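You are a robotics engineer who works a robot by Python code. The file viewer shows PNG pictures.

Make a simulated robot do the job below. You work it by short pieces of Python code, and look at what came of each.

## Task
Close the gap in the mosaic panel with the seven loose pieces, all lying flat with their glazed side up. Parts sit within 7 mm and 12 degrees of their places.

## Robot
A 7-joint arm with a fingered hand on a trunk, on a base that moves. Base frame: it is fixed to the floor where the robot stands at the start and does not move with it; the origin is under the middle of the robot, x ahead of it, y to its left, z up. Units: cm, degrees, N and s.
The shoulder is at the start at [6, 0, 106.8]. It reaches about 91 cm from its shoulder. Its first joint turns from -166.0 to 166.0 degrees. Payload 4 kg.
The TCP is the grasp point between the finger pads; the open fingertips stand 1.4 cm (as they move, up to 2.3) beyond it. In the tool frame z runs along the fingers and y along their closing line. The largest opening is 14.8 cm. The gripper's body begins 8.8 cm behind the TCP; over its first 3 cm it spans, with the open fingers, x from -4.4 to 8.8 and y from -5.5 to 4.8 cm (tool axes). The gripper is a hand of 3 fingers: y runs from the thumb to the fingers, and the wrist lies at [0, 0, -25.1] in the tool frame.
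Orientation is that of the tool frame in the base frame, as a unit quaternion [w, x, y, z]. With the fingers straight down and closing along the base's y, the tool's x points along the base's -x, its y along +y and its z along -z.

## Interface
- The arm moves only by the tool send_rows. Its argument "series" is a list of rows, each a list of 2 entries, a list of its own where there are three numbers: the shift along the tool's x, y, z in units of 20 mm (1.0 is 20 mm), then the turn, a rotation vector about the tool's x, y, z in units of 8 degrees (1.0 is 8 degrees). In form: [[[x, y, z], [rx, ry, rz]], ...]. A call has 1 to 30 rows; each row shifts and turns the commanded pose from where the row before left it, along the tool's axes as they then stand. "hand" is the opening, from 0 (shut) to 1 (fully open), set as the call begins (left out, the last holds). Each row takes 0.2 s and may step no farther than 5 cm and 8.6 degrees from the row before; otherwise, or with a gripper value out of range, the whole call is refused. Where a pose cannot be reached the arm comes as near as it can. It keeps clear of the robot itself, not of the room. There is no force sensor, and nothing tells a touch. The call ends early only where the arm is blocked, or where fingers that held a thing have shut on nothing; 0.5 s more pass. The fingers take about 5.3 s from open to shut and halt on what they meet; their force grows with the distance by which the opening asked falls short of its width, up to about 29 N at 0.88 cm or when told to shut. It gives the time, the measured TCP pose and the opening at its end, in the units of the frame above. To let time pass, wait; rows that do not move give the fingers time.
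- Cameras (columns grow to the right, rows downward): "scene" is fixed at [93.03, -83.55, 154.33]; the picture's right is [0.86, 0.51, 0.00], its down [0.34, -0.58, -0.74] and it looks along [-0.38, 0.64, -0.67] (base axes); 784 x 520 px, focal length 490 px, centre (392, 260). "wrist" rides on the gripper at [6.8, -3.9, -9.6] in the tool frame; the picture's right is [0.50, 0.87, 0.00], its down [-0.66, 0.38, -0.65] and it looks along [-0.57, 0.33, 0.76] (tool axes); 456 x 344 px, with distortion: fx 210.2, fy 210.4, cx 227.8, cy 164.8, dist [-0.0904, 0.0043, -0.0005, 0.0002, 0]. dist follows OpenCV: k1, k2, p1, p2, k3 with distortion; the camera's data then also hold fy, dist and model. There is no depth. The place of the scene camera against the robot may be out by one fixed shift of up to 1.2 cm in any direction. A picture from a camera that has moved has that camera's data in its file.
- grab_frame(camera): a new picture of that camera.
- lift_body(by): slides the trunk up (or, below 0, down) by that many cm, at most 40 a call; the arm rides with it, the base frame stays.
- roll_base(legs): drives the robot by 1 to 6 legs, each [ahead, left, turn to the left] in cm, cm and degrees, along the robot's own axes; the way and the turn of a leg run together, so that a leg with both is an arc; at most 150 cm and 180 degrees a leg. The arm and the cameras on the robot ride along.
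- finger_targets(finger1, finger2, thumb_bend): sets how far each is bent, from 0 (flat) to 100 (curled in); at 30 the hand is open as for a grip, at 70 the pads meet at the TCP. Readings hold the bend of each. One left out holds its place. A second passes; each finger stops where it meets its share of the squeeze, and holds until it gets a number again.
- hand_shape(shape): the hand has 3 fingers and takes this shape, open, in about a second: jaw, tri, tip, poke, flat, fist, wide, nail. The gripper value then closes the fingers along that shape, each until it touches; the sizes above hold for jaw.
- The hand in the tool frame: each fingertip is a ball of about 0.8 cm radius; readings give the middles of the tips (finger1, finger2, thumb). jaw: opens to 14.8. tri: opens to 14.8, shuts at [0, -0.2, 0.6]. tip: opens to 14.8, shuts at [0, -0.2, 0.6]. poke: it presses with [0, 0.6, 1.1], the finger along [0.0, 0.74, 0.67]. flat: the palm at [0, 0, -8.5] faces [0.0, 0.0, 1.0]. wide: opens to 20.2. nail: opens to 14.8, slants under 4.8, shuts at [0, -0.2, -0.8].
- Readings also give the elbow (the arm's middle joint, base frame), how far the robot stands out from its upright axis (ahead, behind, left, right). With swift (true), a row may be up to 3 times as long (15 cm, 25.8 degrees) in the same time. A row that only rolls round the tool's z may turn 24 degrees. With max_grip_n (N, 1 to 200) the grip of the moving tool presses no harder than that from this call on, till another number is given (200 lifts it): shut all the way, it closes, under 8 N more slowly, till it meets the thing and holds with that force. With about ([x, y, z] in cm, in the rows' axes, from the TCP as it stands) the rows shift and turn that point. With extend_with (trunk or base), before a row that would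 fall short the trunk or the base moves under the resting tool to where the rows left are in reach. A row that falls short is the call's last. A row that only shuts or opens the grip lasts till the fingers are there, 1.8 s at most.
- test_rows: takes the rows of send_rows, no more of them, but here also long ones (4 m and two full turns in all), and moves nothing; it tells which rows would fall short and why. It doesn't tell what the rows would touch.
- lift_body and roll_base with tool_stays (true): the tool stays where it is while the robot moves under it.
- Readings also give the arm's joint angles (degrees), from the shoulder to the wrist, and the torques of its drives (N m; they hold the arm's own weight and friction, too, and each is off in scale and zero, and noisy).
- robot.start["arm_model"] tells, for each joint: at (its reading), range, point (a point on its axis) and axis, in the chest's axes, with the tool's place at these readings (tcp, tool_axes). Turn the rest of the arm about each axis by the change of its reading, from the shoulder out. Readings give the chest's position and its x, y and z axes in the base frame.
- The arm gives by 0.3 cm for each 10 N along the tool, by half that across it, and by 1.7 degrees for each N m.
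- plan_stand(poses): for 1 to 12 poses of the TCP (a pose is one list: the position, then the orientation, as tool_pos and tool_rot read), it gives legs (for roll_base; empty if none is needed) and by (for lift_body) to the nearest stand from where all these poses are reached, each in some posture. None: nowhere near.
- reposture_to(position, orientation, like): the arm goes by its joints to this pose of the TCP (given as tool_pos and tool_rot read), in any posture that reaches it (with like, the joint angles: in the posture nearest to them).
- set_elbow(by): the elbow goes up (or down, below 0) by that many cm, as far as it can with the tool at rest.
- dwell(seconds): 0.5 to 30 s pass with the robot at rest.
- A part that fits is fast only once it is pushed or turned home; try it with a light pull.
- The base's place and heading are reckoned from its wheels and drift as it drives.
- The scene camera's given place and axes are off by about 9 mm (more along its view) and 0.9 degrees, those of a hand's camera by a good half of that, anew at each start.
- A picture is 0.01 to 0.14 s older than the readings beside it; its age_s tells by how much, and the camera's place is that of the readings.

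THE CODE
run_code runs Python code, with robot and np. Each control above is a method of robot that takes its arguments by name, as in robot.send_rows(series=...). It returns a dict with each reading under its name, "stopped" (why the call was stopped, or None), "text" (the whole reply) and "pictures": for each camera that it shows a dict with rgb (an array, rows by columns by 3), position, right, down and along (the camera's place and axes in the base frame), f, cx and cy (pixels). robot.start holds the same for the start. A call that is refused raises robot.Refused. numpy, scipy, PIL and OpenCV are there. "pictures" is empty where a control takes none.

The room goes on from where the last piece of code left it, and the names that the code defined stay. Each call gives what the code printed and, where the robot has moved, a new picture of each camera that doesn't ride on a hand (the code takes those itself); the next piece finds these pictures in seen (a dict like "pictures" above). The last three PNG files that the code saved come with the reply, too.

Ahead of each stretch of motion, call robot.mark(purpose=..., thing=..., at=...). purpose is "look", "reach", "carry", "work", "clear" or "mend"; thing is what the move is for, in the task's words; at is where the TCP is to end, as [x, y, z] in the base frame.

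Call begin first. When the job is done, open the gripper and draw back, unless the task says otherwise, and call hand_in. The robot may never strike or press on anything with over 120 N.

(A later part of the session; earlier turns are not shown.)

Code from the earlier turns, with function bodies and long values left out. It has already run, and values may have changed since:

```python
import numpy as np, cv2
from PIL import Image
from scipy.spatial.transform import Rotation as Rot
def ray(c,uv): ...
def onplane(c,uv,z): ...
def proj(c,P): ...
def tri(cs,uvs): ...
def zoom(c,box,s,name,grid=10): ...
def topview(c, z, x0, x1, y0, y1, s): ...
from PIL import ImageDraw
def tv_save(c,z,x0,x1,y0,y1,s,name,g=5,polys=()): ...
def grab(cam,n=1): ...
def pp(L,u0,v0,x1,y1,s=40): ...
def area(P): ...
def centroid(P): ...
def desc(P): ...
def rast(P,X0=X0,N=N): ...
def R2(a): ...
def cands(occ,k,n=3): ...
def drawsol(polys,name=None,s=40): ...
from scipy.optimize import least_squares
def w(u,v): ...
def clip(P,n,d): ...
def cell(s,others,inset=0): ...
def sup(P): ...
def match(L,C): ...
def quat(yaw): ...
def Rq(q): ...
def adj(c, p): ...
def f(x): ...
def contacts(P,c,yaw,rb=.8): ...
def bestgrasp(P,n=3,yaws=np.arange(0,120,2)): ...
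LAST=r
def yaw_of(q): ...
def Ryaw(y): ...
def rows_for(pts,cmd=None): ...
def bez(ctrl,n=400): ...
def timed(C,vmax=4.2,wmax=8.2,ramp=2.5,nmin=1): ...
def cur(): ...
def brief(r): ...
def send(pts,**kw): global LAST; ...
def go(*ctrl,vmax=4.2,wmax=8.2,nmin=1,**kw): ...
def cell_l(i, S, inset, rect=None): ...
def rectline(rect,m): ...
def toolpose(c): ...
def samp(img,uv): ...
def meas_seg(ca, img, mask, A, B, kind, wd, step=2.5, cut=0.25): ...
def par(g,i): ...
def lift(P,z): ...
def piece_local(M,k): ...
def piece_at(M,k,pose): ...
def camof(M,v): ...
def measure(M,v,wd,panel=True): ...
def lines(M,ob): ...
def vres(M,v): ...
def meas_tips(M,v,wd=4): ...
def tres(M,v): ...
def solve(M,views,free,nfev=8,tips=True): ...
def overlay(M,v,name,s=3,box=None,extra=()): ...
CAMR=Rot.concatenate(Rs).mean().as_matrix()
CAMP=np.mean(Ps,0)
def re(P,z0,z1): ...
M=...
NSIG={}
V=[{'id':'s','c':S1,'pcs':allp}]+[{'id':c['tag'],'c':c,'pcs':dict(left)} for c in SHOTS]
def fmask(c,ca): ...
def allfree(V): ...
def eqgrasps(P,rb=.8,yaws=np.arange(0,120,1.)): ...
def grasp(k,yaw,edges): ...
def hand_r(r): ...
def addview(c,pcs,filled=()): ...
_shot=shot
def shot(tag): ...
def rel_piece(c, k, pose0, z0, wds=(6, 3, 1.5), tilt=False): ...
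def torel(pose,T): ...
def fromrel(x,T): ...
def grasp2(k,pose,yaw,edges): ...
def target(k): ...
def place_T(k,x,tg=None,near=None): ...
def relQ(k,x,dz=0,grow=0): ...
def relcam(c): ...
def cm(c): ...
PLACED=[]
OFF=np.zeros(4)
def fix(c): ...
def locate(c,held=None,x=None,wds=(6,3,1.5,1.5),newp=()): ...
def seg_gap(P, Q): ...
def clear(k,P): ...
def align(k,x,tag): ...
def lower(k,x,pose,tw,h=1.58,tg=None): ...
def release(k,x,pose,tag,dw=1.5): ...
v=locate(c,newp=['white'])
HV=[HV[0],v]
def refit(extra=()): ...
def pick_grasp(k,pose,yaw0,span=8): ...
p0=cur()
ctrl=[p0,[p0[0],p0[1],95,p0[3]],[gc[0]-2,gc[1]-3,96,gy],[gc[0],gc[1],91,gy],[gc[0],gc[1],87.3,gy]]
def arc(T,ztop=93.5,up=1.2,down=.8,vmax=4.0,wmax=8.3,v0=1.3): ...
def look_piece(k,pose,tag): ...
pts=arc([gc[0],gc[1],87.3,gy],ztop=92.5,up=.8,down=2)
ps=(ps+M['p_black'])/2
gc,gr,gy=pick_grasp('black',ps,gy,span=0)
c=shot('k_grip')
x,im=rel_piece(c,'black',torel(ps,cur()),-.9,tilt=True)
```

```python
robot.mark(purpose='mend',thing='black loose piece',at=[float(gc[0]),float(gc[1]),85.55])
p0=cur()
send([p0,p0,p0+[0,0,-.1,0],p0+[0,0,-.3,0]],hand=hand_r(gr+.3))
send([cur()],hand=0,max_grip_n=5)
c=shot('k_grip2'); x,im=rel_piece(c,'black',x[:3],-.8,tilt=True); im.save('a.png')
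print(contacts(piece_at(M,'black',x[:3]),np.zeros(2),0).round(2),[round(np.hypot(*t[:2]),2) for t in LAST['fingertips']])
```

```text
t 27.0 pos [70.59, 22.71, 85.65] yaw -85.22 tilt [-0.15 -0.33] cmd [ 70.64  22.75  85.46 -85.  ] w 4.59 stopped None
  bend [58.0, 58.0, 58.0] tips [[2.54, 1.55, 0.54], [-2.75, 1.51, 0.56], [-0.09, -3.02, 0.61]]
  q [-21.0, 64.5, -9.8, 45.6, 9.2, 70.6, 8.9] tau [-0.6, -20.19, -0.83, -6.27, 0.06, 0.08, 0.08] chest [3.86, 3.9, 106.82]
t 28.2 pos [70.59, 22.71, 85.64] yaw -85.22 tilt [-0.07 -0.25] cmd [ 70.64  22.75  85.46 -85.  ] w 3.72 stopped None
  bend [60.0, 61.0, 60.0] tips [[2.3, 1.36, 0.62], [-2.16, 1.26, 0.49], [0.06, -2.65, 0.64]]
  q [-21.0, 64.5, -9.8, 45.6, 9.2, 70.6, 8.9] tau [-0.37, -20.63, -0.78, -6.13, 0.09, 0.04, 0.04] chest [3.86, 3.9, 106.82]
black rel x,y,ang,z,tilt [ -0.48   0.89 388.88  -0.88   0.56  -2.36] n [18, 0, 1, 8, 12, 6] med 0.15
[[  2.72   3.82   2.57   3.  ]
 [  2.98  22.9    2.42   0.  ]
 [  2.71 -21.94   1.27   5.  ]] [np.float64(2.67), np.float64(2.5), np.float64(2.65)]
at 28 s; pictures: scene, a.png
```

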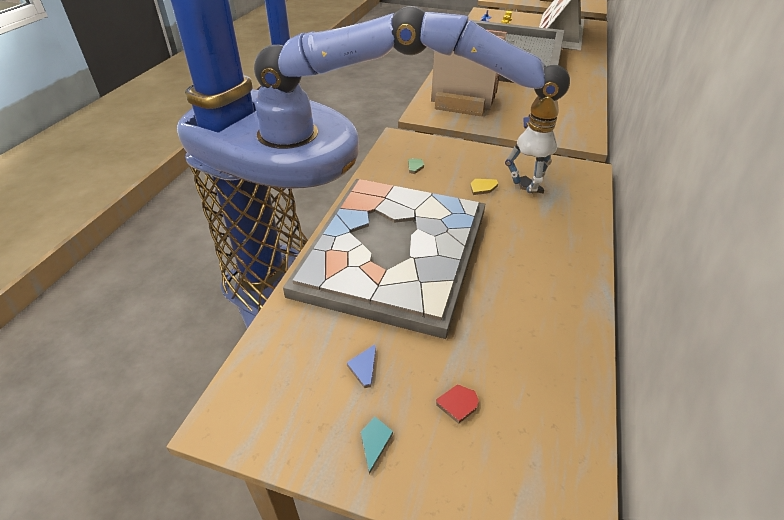

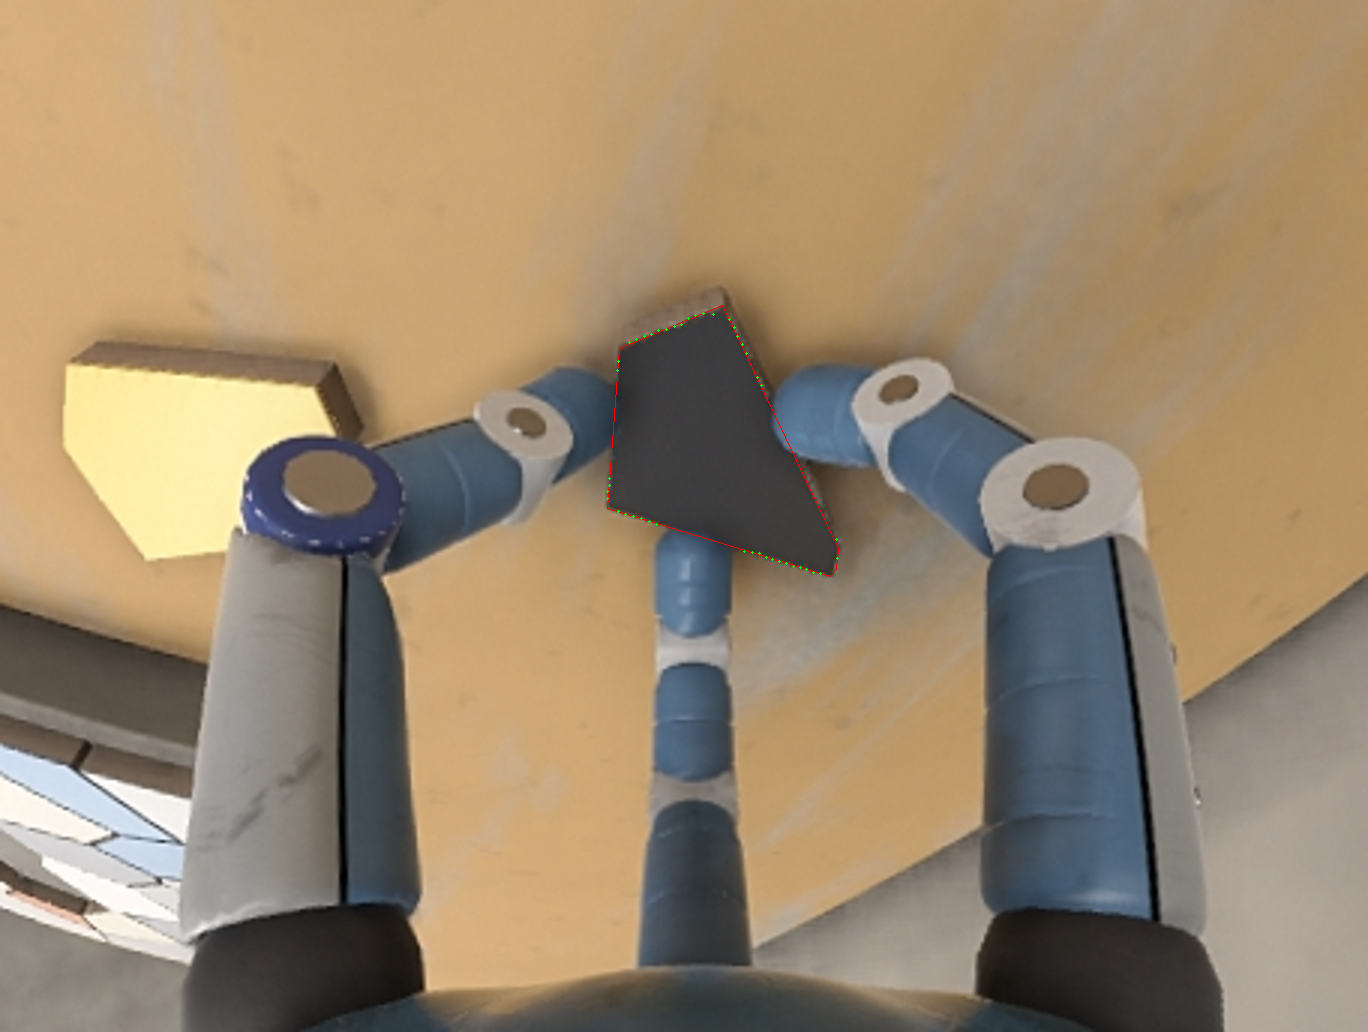

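```python
ZS,TS=.3,3
def rel_piece(c,k,pose0,z0,wds=(6,3,1.5),tilt=False):
    ct=dict(c); Rt=Ryaw(0).as_matrix(); Mc=Rt@CAMR; ct.update(position=Rt@CAMP,right=Mc[:,0],down=Mc[:,1],along=Mc[:,2])
    ca=adj(ct,M['wc']); img=c['rgb'].astype(np.float32); mask=fmask(ct,ca); L=piece_local(M,k)[0]; x=np.r_[pose0,z0,0,0]
    def Q(x): return Rot.from_rotvec(np.radians([x[4],x[5],0])).apply(lift(L@R2(x[2]).T,0))+[x[0],x[1],x[3]]
    for wd in wds:
        q=Q(x); ob=[meas_seg(ca,img,mask,q[m],q[(m+1)%len(q)],'step',wd,cut=.15,step=1.5) for m in range(len(q))]; D=[ray(ca,o) if len(o) else np.zeros((0,3)) for o in ob]
        def f(x):
            q=Q(x)-ca['position']; r=[]
            for m,d in enumerate(D):
                n=np.cross(q[m],q[(m+1)%len(q)]); n/=np.hypot(n@ca['right'],n@ca['down']); e=(d@n/(d@ca['along'])*ca['f']-M['bias'][0])/.3
                r.append(np.sign(e)*np.sqrt(2*(np.sqrt(1+e*e)-1))/np.sqrt(max(1,len(d)/4)))
            return np.concatenate(r+[x[4:]/(TS if tilt else .03),[(x[3]-z0)/ZS]])
        o=least_squares(f,x); x=o.x
    im=Image.fromarray(c['rgb']).resize((456*3,344*3),Image.BICUBIC); d=ImageDraw.Draw(im); u=(proj(ca,Q(x))+.5)*3
    d.polygon([tuple(a) for a in u],outline=(255,0,0))
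    for a in (np.vstack(ob)+.5)*3: d.ellipse([a[0]-1,a[1]-1,a[0]+1,a[1]+1],fill=(0,255,0))
    print(k,'rel x,y,ang,z,tilt',x.round(2),'n',[len(o_) for o_ in ob],'cost %.1f'%(o.cost*2))
    return x,im
xy,_=rel_piece(c,'yellow',torel(M['p_yellow'],cur()),-.8,wds=(8,4,2,1.5))
x,_=rel_piece(c,'black',x[:3],-.8,wds=(2,1.5))
ZS,TS=.06,.8
x,_=rel_piece(c,'black',x[:3],-.82,wds=(2,1.5),tilt=True)
T=place_T('black',x); T[2]=90.6; print(T)
robot.mark(purpose='carry',thing='black loose piece',at=[float(T[0]),float(T[1]),89.5])
pts=arc(T,ztop=93,up=3,down=.6,vmax=3.6,v0=1.0); print(pts.round(1))
send(pts)
x,v,pose,tw=align('black',x,'k_hov2')
```

```text
yellow rel x,y,ang,z,tilt [  5.92  -9.61 266.64  -0.75  -0.     0.  ] n [28, 14, 0, 11, 51, 14] cost 12.6
black rel x,y,ang,z,tilt [ -0.56   0.84 388.81  -0.71   0.    -0.  ] n [31, 0, 1, 14, 21, 9] cost 24.3
black rel x,y,ang,z,tilt [ -0.51   0.88 388.78  -0.82   0.59  -1.19] n [31, 0, 1, 15, 21, 9] cost 15.7
[ 56.9803592  -22.89441769  90.6        -28.78405786]
[[ 70.6  22.7  85.9 -85. ]
 [ 70.6  22.7  86.9 -85. ]
 [ 70.6  22.7  88.2 -85. ]
 [ 70.5  22.2  89.4 -84.4]
 [ 69.9  20.3  90.5 -82. ]
 [ 69.1  17.6  91.3 -78.7]
 [ 68.2  14.6  91.8 -74.9]
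 [ 67.2  11.4  92.2 -71. ]
 [ 66.3   8.1  92.6 -67. ]
 [ 65.3   4.8  92.8 -62.9]
 [ 64.3   1.4  92.9 -58.7]
 [ 63.2  -2.   93.  -54.5]
 [ 62.2  -5.4  93.1 -50.4]
 [ 61.2  -8.8  93.1 -46.2]
 [ 60.2 -12.1  93.  -42. ]
 [ 59.2 -15.5  92.8 -37.9]
 [ 58.2 -18.8  92.5 -33.9]
 [ 57.3 -21.8  91.9 -30.1]
 [ 57.  -22.9  91.  -28.8]
 [ 57.  -22.9  90.6 -28.8]]
t 32.6 pos [56.87, -22.95, 90.71] yaw -28.82 tilt [-0.06 -0.22] cmd [ 56.98 -22.89  90.6  -28.78] w 3.77 stopped None
  bend [60.0, 61.0, 60.0] tips [[2.3, 1.36, 0.62], [-2.16, 1.26, 0.49], [-0.07, -2.47, 0.52]]
  q [28.7, 40.7, -1.6, 81.5, 1.0, 57.8, -91.5] tau [-0.74, -17.32, -0.12, -5.63, 0.02, -0.06, 0.1] chest [3.85, 3.88, 106.81]
black rel x,y,ang,z,tilt [ -0.55   0.88 389.28  -0.79   0.29  -1.47] n [29, 0, 1, 15, 21, 6] cost 18.2
camera fix [ 0.02  0.07 -0.11  0.   -0.02 -0.05] sd [0.01 0.01 0.   0.03 0.02 0.02] n 520 med 0.22
TCP by sight [ 56.79 -22.96  90.67] over tiles 2.80 piece error [-0.22 -0.04  0.36] top over tiles [2.08 2.07 2.06 2.04 1.94 1.98]
clearance {'K': 0.47, 'L': 0.21, 'N': 0.07, 'white': 0.5}
at 33 s; pictures: scene, a.png
```

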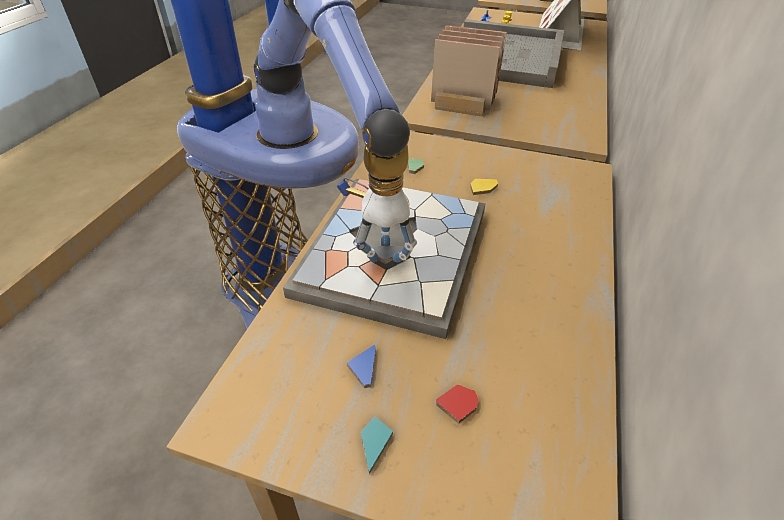

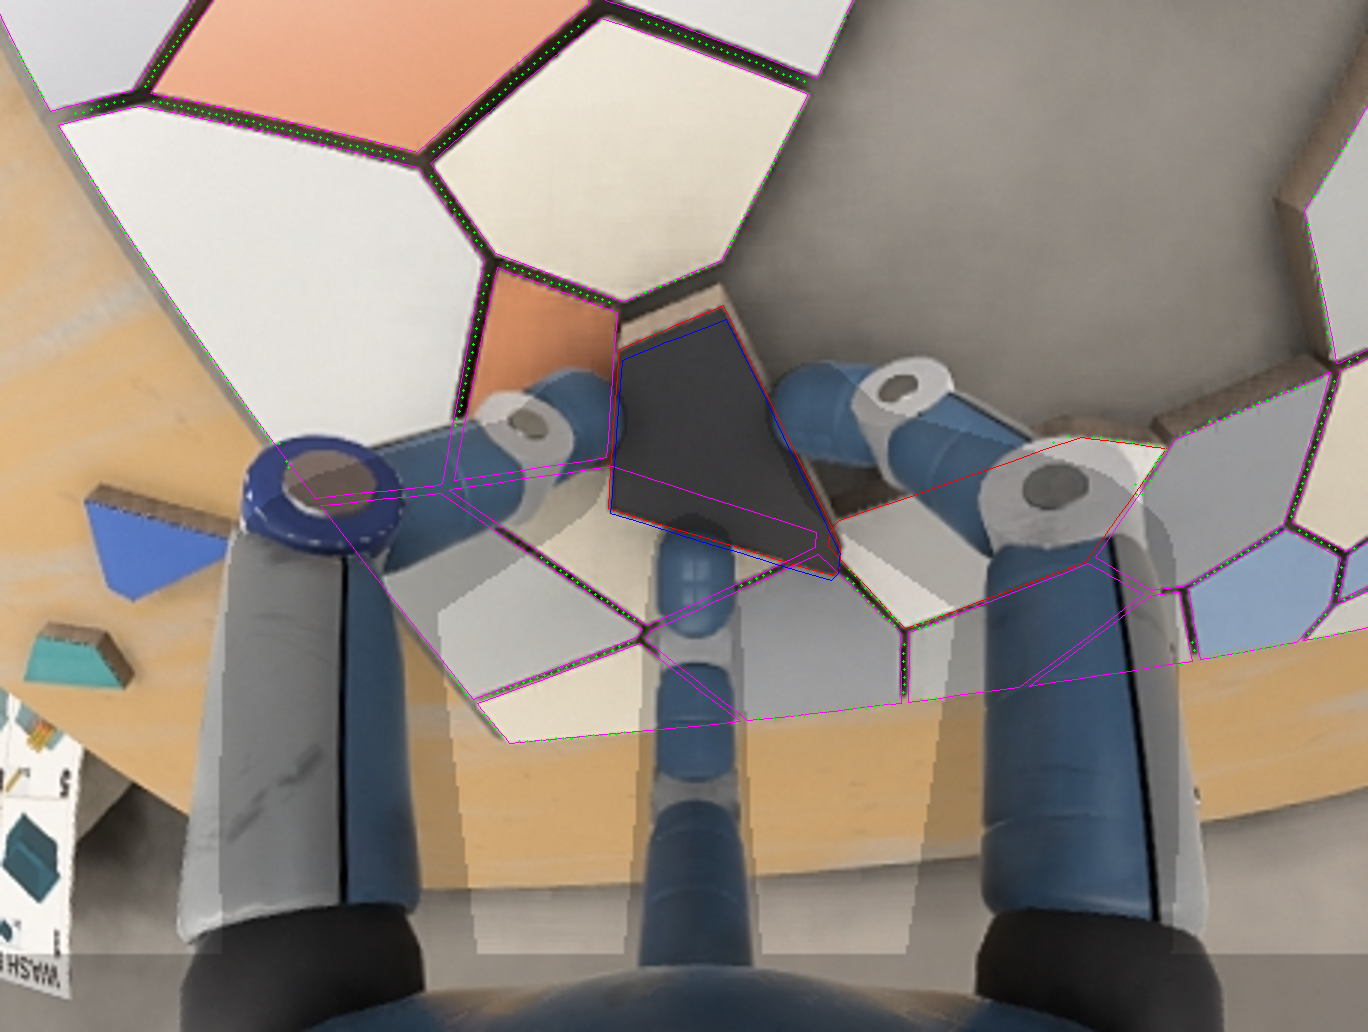

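```python
HV.append(v)
def lower(k,x,pose,tw,h=1.58,tg=None,gain=.85,**kw):
    tg=target(k) if tg is None else tg
    da=tg[2]-pose[2]; tcp=tg[:2]+R2(da)@(tw[:2]-pose[:2]); d=R2(-OFF[3])@(tcp-tw[:2])*gain
    T=cur()+np.r_[d,h-(tw[2]-M['z'][0]),da]
    return go(T,nmin=3 if abs(T[2]-cur()[2])>.4 else 1,**kw)
lower('black',x,pose,tw,h=1.6,tg=target('black')+[0,-.04,0])
x,v,pose,tw=align('black',x,'k_low')
```

```text
t 33.7 pos [57.22, -22.85, 89.45] yaw -28.82 tilt [-0.06 -0.22] cmd [ 57.16 -22.89  89.4  -29.14] w 3.77 stopped None
  bend [60.0, 61.0, 60.0] tips [[2.3, 1.36, 0.62], [-2.16, 1.26, 0.49], [-0.07, -2.47, 0.52]]
  q [28.5, 42.1, -1.5, 81.3, 0.9, 56.6, -91.2] tau [-0.51, -16.63, -0.06, -5.76, 0.04, -0.05, 0.06] chest [3.85, 3.88, 106.81]
black rel x,y,ang,z,tilt [ -0.56   0.86 389.23  -0.76   0.1   -1.28] n [30, 0, 1, 15, 21, 5] cost 13.7
camera fix [-0.09  0.03 -0.04  0.02 -0.05  0.01] sd [0.01 0.01 0.   0.03 0.02 0.02] n 476 med 0.21
TCP by sight [ 57.11 -22.93  89.46] over tiles 1.59 piece error [ 0.08 -0.02  0.28] top over tiles [0.9  0.87 0.86 0.85 0.78 0.82]
clearance {'K': 0.2, 'L': 0.27, 'N': 0.35, 'white': 0.35}
at 34 s; pictures: scene, a.png
```

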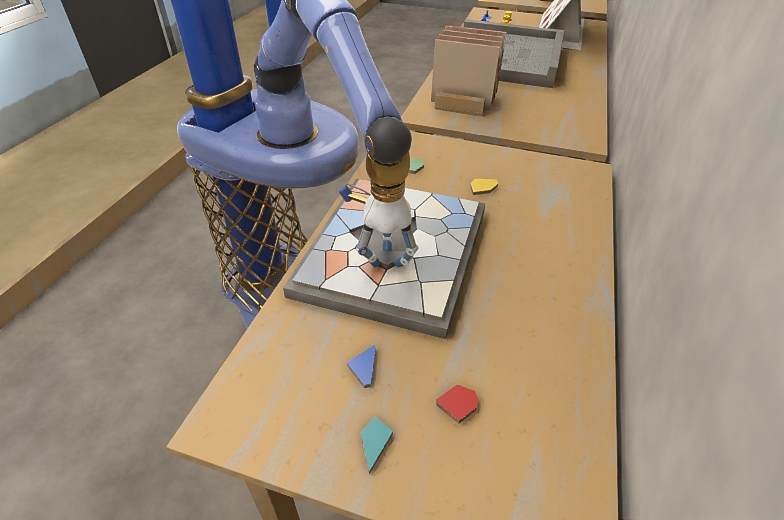

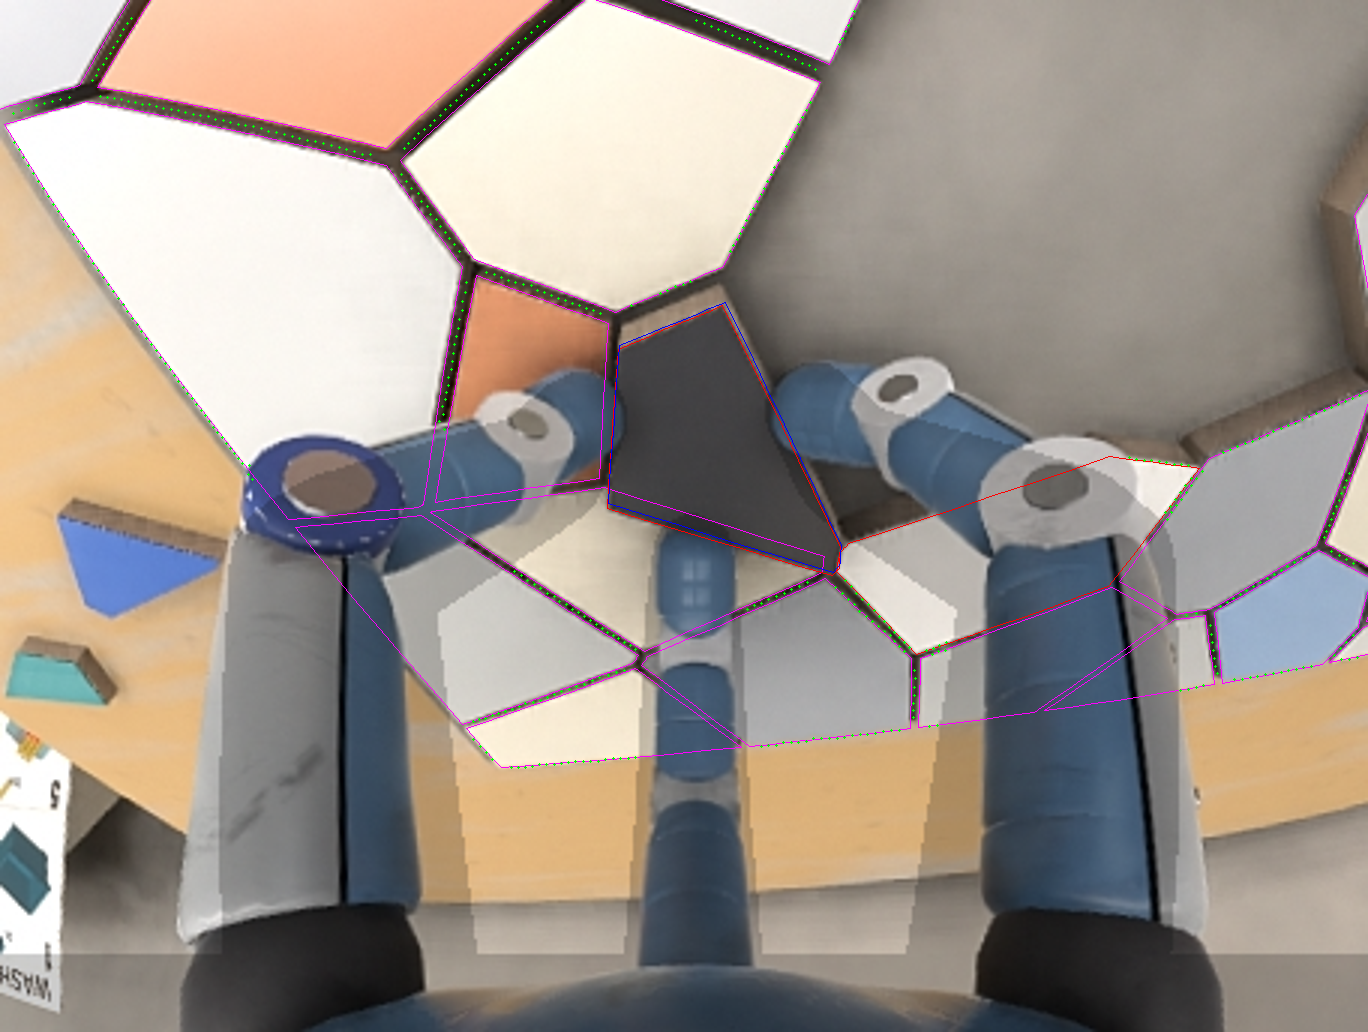

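```python
ZS,TS=.3,3
c=release('black',x,pose,'k_rel')
```

```text
t 34.9 pos [57.23, -22.86, 89.44] yaw -28.82 tilt [-0.06 -0.22] cmd [ 57.16 -22.89  89.4  -29.14] w 5.21 stopped None
  bend [56.0, 56.0, 56.0] tips [[2.9, 1.67, 0.54], [-2.83, 1.68, 0.49], [-0.01, -3.37, 0.56]]
  q [28.5, 42.2, -1.5, 81.3, 0.9, 56.5, -91.2] tau [-0.31, -17.0, -0.09, -5.47, 0.07, -0.01, 0.04] chest [3.84, 3.88, 106.81]
black rel x,y,ang,z,tilt [ -0.61   0.77 386.98  -1.82  -0.93 -15.45] n [47, 0, 2, 54, 20, 32] cost 60.6
camera fix [-0.08  0.04 -0.05  0.05 -0.05  0.01] sd [0.01 0.01 0.   0.03 0.02 0.02] n 465 med 0.20
error [-0.01 -0.09 -1.98] top over tiles [ 0.48  0.23  0.15  0.   -0.91 -0.46] {'K': 0.21, 'L': 0.19, 'N': 0.23, 'white': 0.52}
at 35 s; pictures: scene, b.png
```

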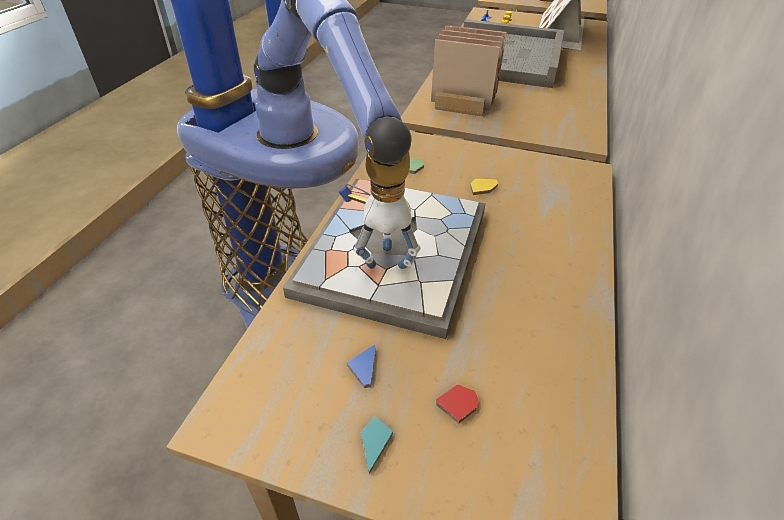

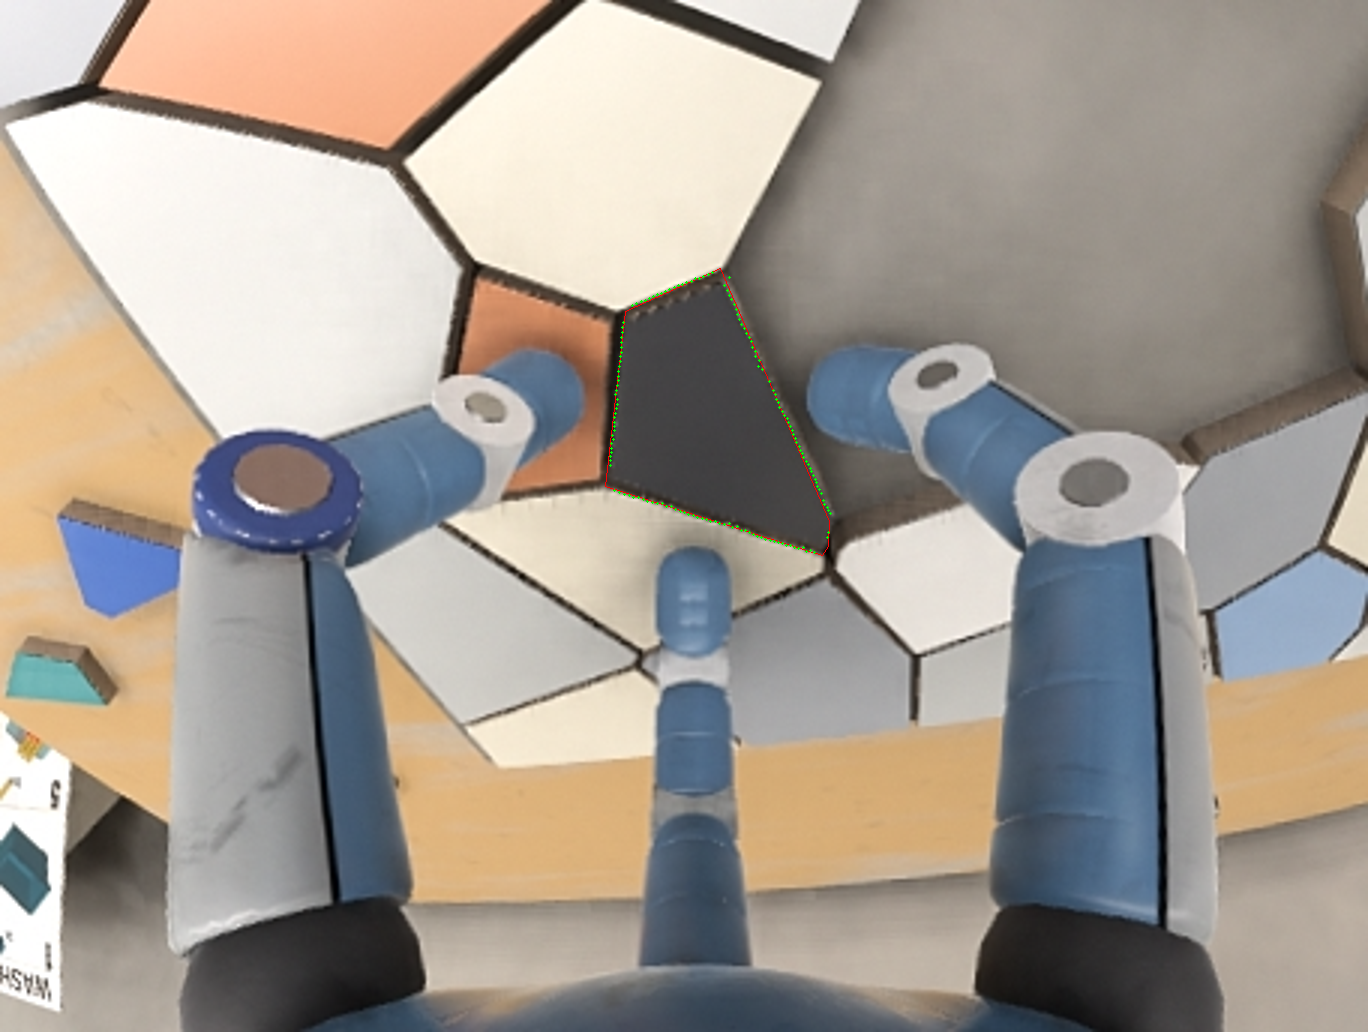

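```python
c=_shot('k_rel2',4)
g=dict(c); g['rgb']=np.clip(c['rgb'].astype(float)*2.3,0,255).astype(np.uint8)
v=locate(c,'black',np.r_[x[:3],-1.6,0,0]); ca=camof(M,v)
box=(185,75,300,200); zoom(g,box,10,'a.png')
im=tv_save({**ca,'rgb':g['rgb']},M['z'][0],51,62,-27,-17,100,'b.png',g=1,polys=[piece_at(M,'black',target('black'))])
```

```text
camera fix [-0.08  0.04 -0.05  0.05 -0.05  0.01] sd [0.01 0.01 0.   0.03 0.02 0.02] n 465 med 0.20
at 35 s; pictures: a.png, b.png
```

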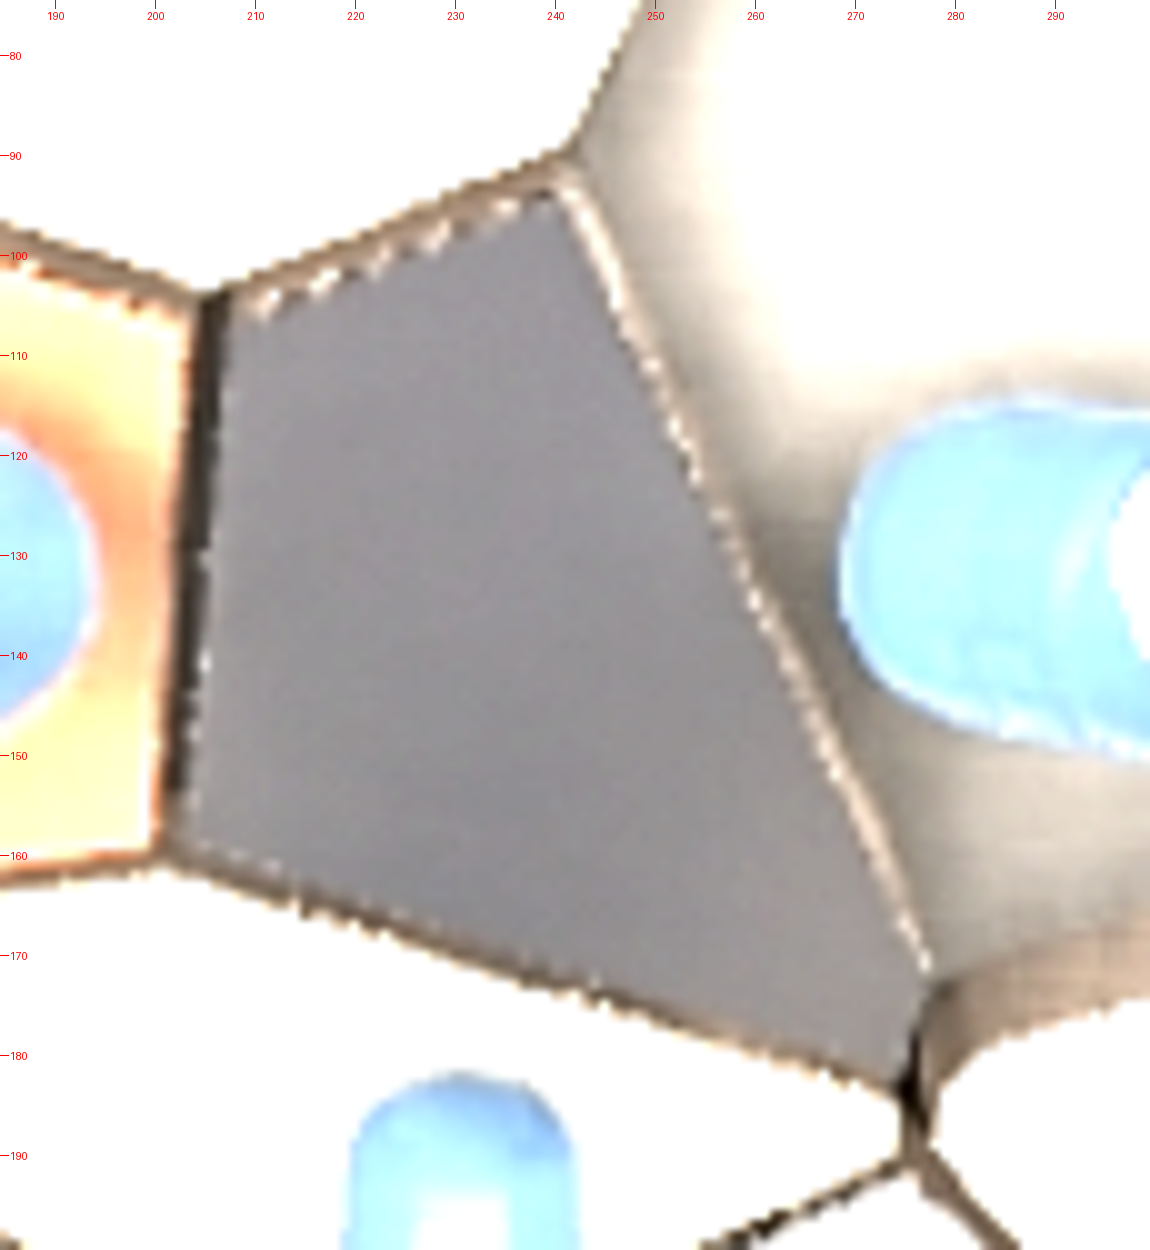

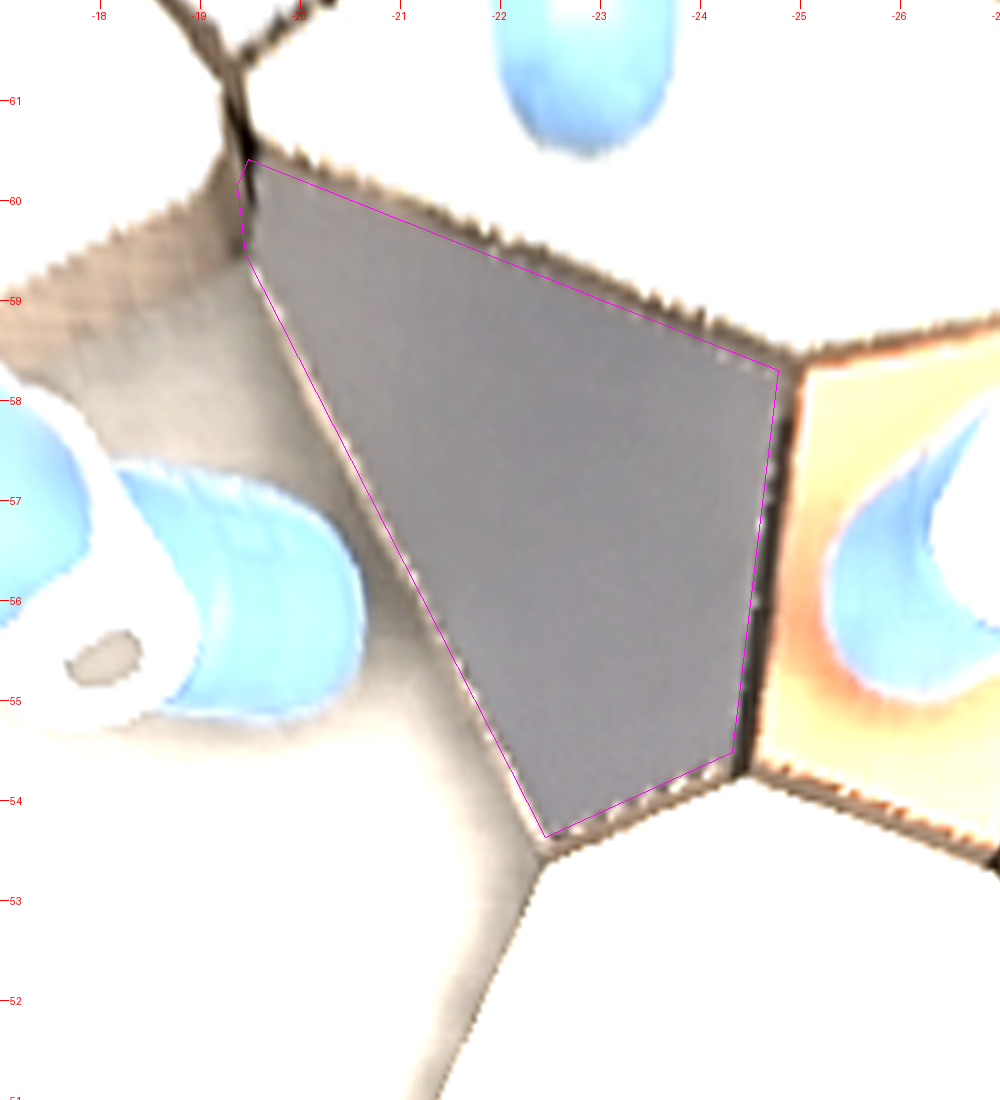

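```python
M['q_black']=target('black')+[.02,-.03,0]; PLACED.append('black')
def locate(c,held=None,x=None,wds=(6,3,1.5,1.5),newp=()):
    v=addview(fix(c),{k:('q_'+k,0) for k in PLACED if k!='black'}); nk='n_'+v['id']; NSIG[nk]=np.array([.3,.3,.3,.15,.15,.15])
    if held:
        m=np.zeros(c['rgb'].shape[:2],np.uint8); uv=proj(relcam(c),np.vstack([relQ(held,x,0,.1),relQ(held,x,-.95,.1)]))
        cv2.fillConvexPoly(m,cv2.convexHull(uv.round().astype(np.int32)),1); v['extra_mask']=m
    for wd in wds:
        measure(M,v,wd); sd=solve(M,[v],[nk]+['q_'+k for k in newp],nfev=10)
    print('camera fix',M[nk].round(2),'n',len(v['d']),'med %.2f'%np.median(np.abs(vres(M,v))))
    return v
refit()
gc,gr,gy=pick_grasp('green',M['p_green'],-41)
robot.mark(purpose='reach',thing='green loose piece',at=[float(gc[0]),float(gc[1]),85.6])
send(arc([gc[0],gc[1],87.3,gy],ztop=92.5,up=.8,down=2),hand=hand_r(gr+.8))
x,ps,ztop=look_piece('green',M['p_green'],'g_hov')
```

```text
refit [87.86 84.86] [0.151 0.141] [ 54.72 -15.92  13.13  14.45  17.97] [0.1, 0.11, 0.12, 0.12, 0.17, 0.1, 0.13, 0.14] {'white': [0.1, 0.09, -1.92], 'black': [0.02, -0.03, 0.0]}
green grasp yaw -41.0 [42.35 16.32] r 2.93 [[-14.4, -2.1, 15.4], [0.8, 0.8, 2.6], [4.0, 2.0, 0.0]]
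t 38.4 pos [42.17, 16.29, 87.38] yaw -40.97 tilt [-0.01 -0.36] cmd [ 42.35  16.32  87.3  -41.  ] w 5.93 stopped None
  bend [54.0, 54.0, 54.0] tips [[3.26, 1.86, 0.57], [-3.21, 1.79, 0.53], [0.03, -3.81, 0.61]]
  q [-16.8, 18.3, 5.0, 129.1, -3.4, 32.8, -24.7] tau [0.0, -10.68, 0.33, -4.0, 0.14, -0.03, 0.01] chest [3.86, 3.9, 106.81]
green rel x,y,ang,z,tilt [  0.52  -0.39 174.06  -2.46  -0.    -0.  ] n [42, 7, 32, 22, 30] cost 18.0
pose [ 42.49  15.69 133.06] expected [ 42.26  15.62 133.59] top 84.84
at 38 s; pictures: scene, a.png
```

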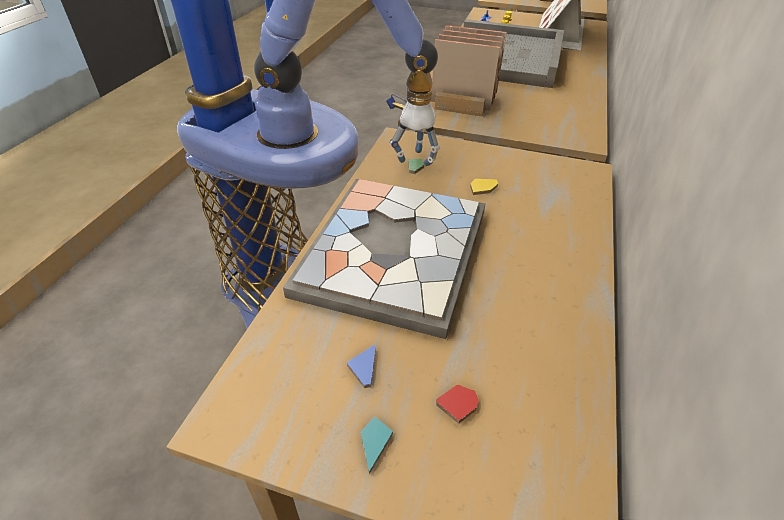

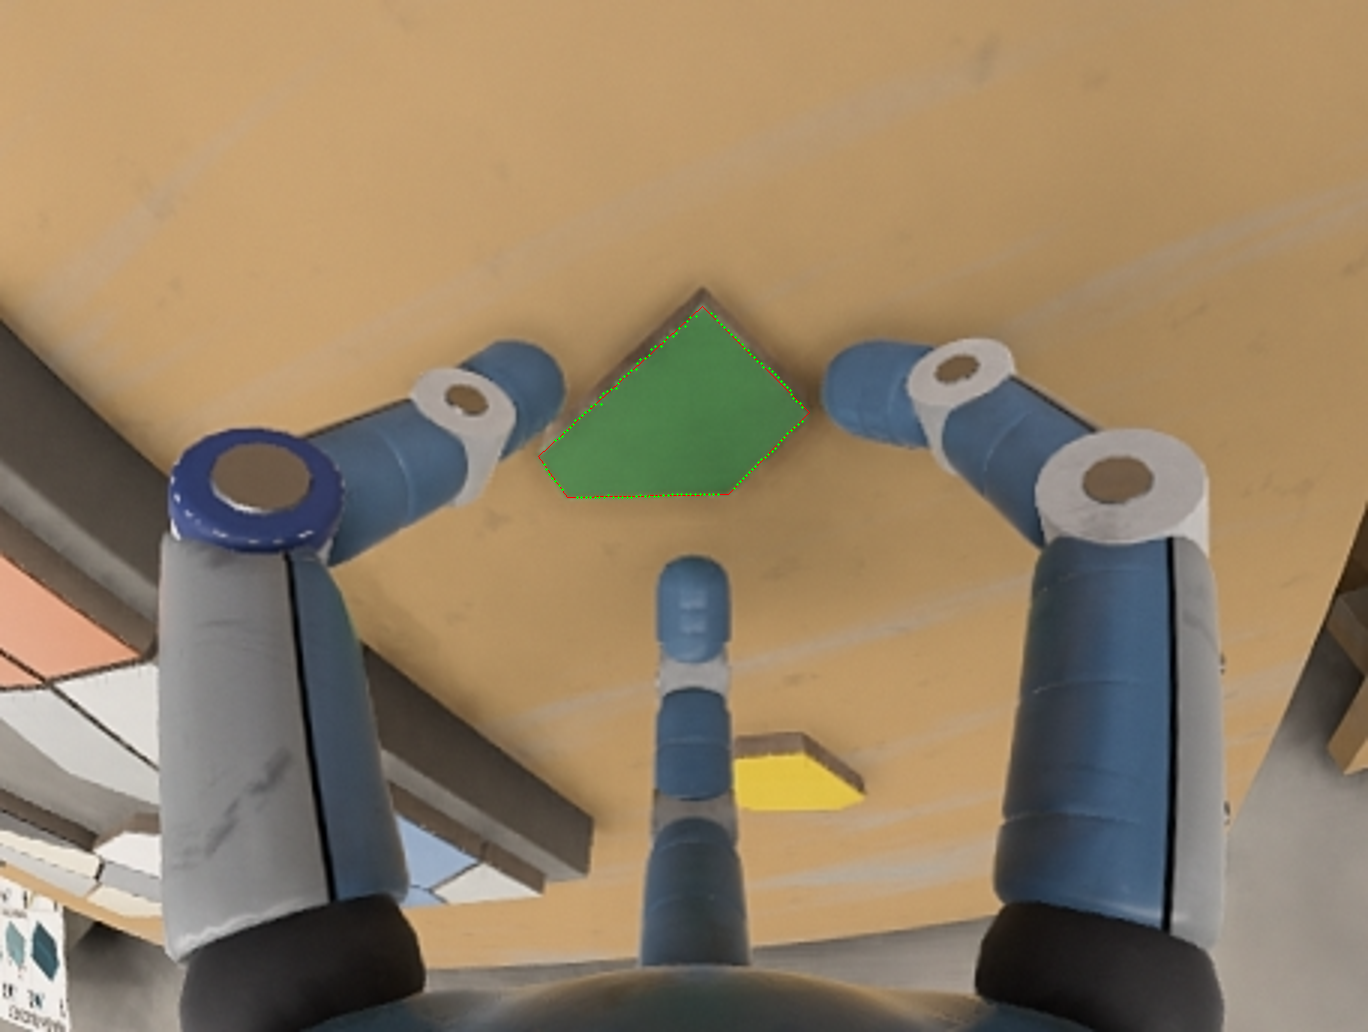

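```python
def take(k,ps,gy,z,tag,force=5):
    gc,gr,gy=pick_grasp(k,ps,gy,span=1)
    go([gc[0],gc[1],z,gy],nmin=3)
    c=shot(tag+'0'); x,im=rel_piece(c,k,torel(ps,cur()),-.77,wds=(5,3,1.5)); im.save('a.png')
    o=contacts(piece_at(M,k,x[:3]),np.zeros(2),0)
    if np.ptp(o[:,0])>.8 or o[:,2].min()<.3 or x[3]<-.92: print('NOT CLOSING',o); return x
    send([cur()],hand=0,max_grip_n=force)
    c=shot(tag); x,im=rel_piece(c,k,x[:3],x[3],wds=(5,3,1.5)); im.save('a.png')
    print(contacts(piece_at(M,k,x[:3]),np.zeros(2),0).round(2),[round(float(np.hypot(*t[:2])),2) for t in LAST['fingertips']])
    return x
x=take('green',.7*ps+.3*M['p_green'],gy,85.53,'g_grip')
```

```text
green grasp yaw -41.0 [42.52 16.36] r 2.93 [[-14.0, -1.7, 15.8], [0.8, 0.8, 2.6], [4.0, 2.0, 0.0]]
t 39.3 pos [42.53, 16.42, 85.49] yaw -40.97 tilt [-0.01 -0.36] cmd [ 42.52  16.36  85.53 -41.  ] w 5.93 stopped None
  bend [54.0, 54.0, 54.0] tips [[3.26, 1.86, 0.57], [-3.21, 1.79, 0.53], [0.03, -3.81, 0.61]]
  q [-17.0, 21.3, 4.7, 129.0, -3.9, 29.9, -24.4] tau [-0.59, -11.21, 0.17, -3.68, 0.03, -0.03, 0.08] chest [3.86, 3.9, 106.81]
green rel x,y,ang,z,tilt [  0.35  -0.59 173.87  -0.67   0.     0.  ] n [50, 8, 36, 24, 33] cost 21.3
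t 40.8 pos [42.52, 16.43, 85.52] yaw -40.96 tilt [ 0.03 -0.25] cmd [ 42.52  16.36  85.53 -41.  ] w 4.14 stopped None
  bend [60.0, 60.0, 59.0] tips [[2.42, 1.44, 0.55], [-2.3, 1.38, 0.45], [0.01, -2.84, 0.53]]
  q [-17.0, 21.2, 4.7, 129.1, -3.9, 29.8, -24.4] tau [-0.28, -10.33, 0.24, -3.97, 0.06, 0.0, 0.04] chest [3.84, 3.89, 106.8]
green rel x,y,ang,z,tilt [  0.44  -0.54 173.53  -0.68   0.     0.  ] n [19, 3, 21, 19, 18] cost 16.7
[[  2.88 -13.33   0.91   4.  ]
 [  3.01  -1.02   0.79   2.  ]
 [  2.86  16.48   2.63   0.  ]] [2.82, 2.68, 2.84]
at 41 s; pictures: scene, a.png
```

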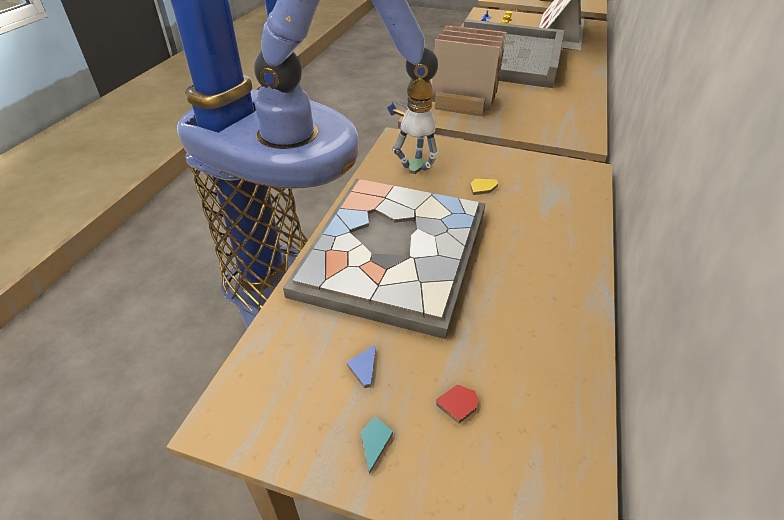

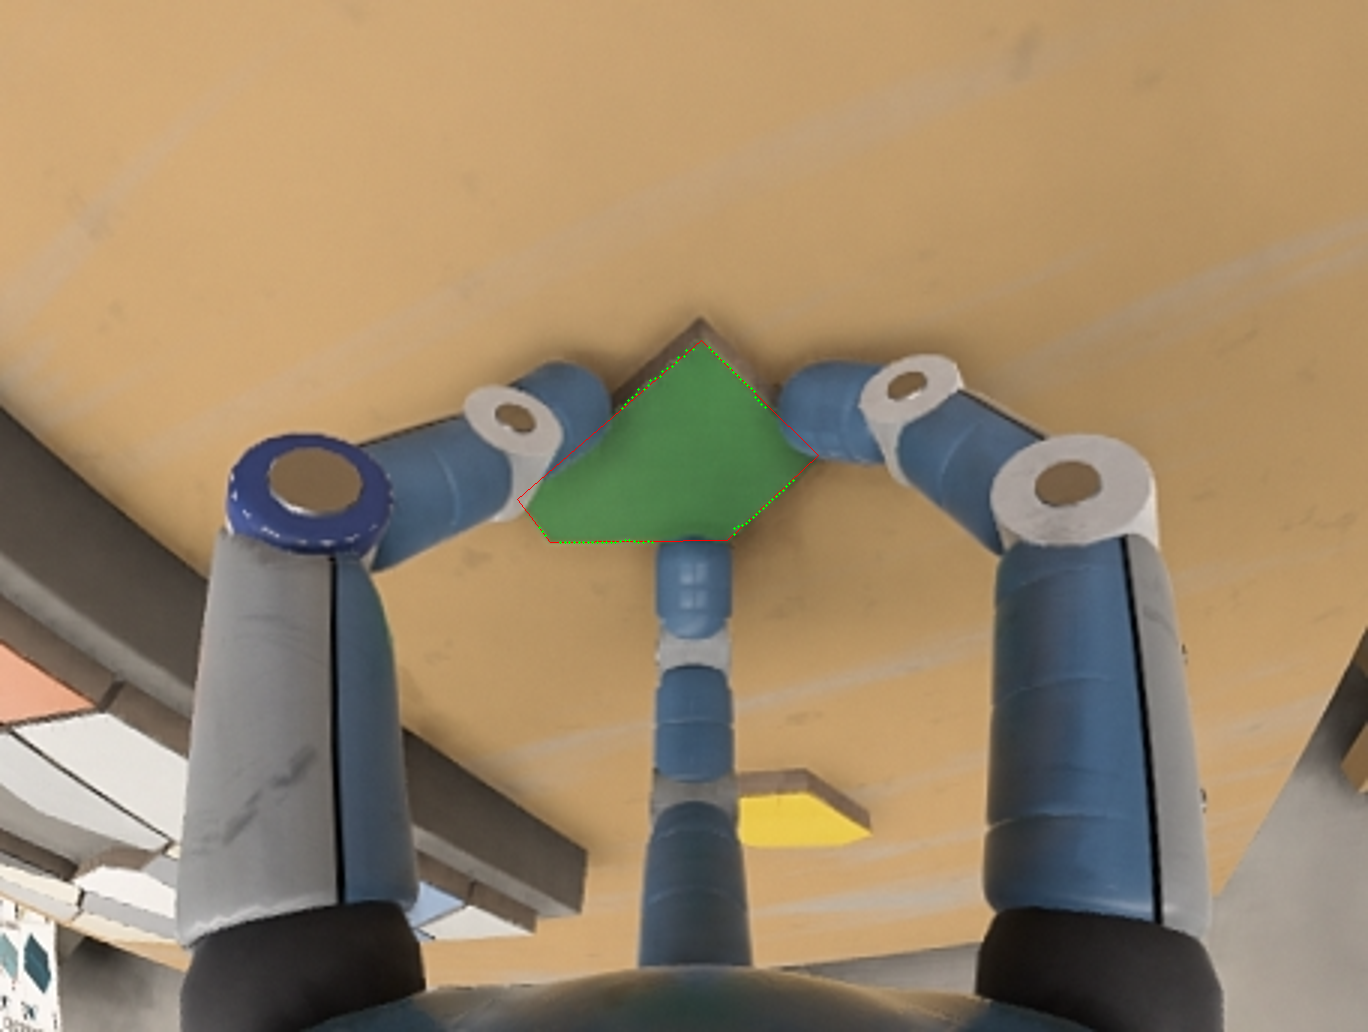

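```python
def panel_ok(pts,skip=0):
    P=pts[skip:]; w=P[:,:2]@R2(OFF[3]).T+OFF[:2]; q=np.abs((w-M['rect'][:2])@R2(M['rect'][2]))-M['rect'][3:]-1.6
    d=np.linalg.norm(np.maximum(q,0),axis=1); z=P[d<7.5,2]; print('lowest near the panel',z.min().round(2) if len(z) else None,len(pts),'rows'); return (z>90.25).all()
def carry(k,x,near,tag,tg=None,**kw):
    global ZS,TS
    T=place_T(k,x,tg=tg,near=near); T[:2]=R2(-OFF[3])@(T[:2]-OFF[:2]); T[3]-=OFF[3]; T[2]=90.5; print(T)
    robot.mark(purpose='carry',thing=k+' loose piece',at=[float(T[0]),float(T[1]),89.5])
    a=dict(ztop=93,up=3,down=.6,vmax=3.6,v0=1.0); a.update(kw); pts=arc(T,**a); assert panel_ok(pts),pts
    if len(pts)<=30:
        tx=robot.test_rows(series=rows_for(pts))['text']; assert tx.startswith('every row'),tx
    send(pts); ZS,TS=.06,.8
    return align(k,x,tag)
x,v,pose,tw=carry('green',x,-174,'g_hov2')
```

```text
[  49.12981658  -12.48943223   90.5        -173.52848424]
lowest near the panel 90.5 22 rows
t 45.7 pos [49.0, -12.63, 90.48] yaw -173.46 tilt [ 0.01 -0.23] cmd [  49.13  -12.49   90.5  -173.53] w 4.14 stopped None
  bend [60.0, 60.0, 59.0] tips [[2.42, 1.44, 0.55], [-2.3, 1.38, 0.45], [0.01, -2.84, 0.53]]
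  q [1.9, 26.0, -25.4, 111.2, 14.9, 45.8, 48.1] tau [-0.54, -12.03, -1.37, -4.84, 0.1, -0.02, -0.01] chest [3.85, 3.88, 106.81]
green rel x,y,ang,z,tilt [  0.4   -0.51 172.86  -0.67  -0.33  -0.59] n [20, 3, 21, 19, 17] cost 11.2
camera fix [ 0.12  0.02 -0.16  0.07 -0.03 -0.01] n 500 med 0.23
TCP by sight [ 49.26 -12.51  90.57] over tiles 2.71 piece error [ 0.18 -0.04 -0.74] top over tiles [2.01 2.06 2.07 2.05 2.02]
clearance {'S': 0.39, 'T': 0.45, 'U': 0.27}
at 46 s; pictures: scene, a.png
```

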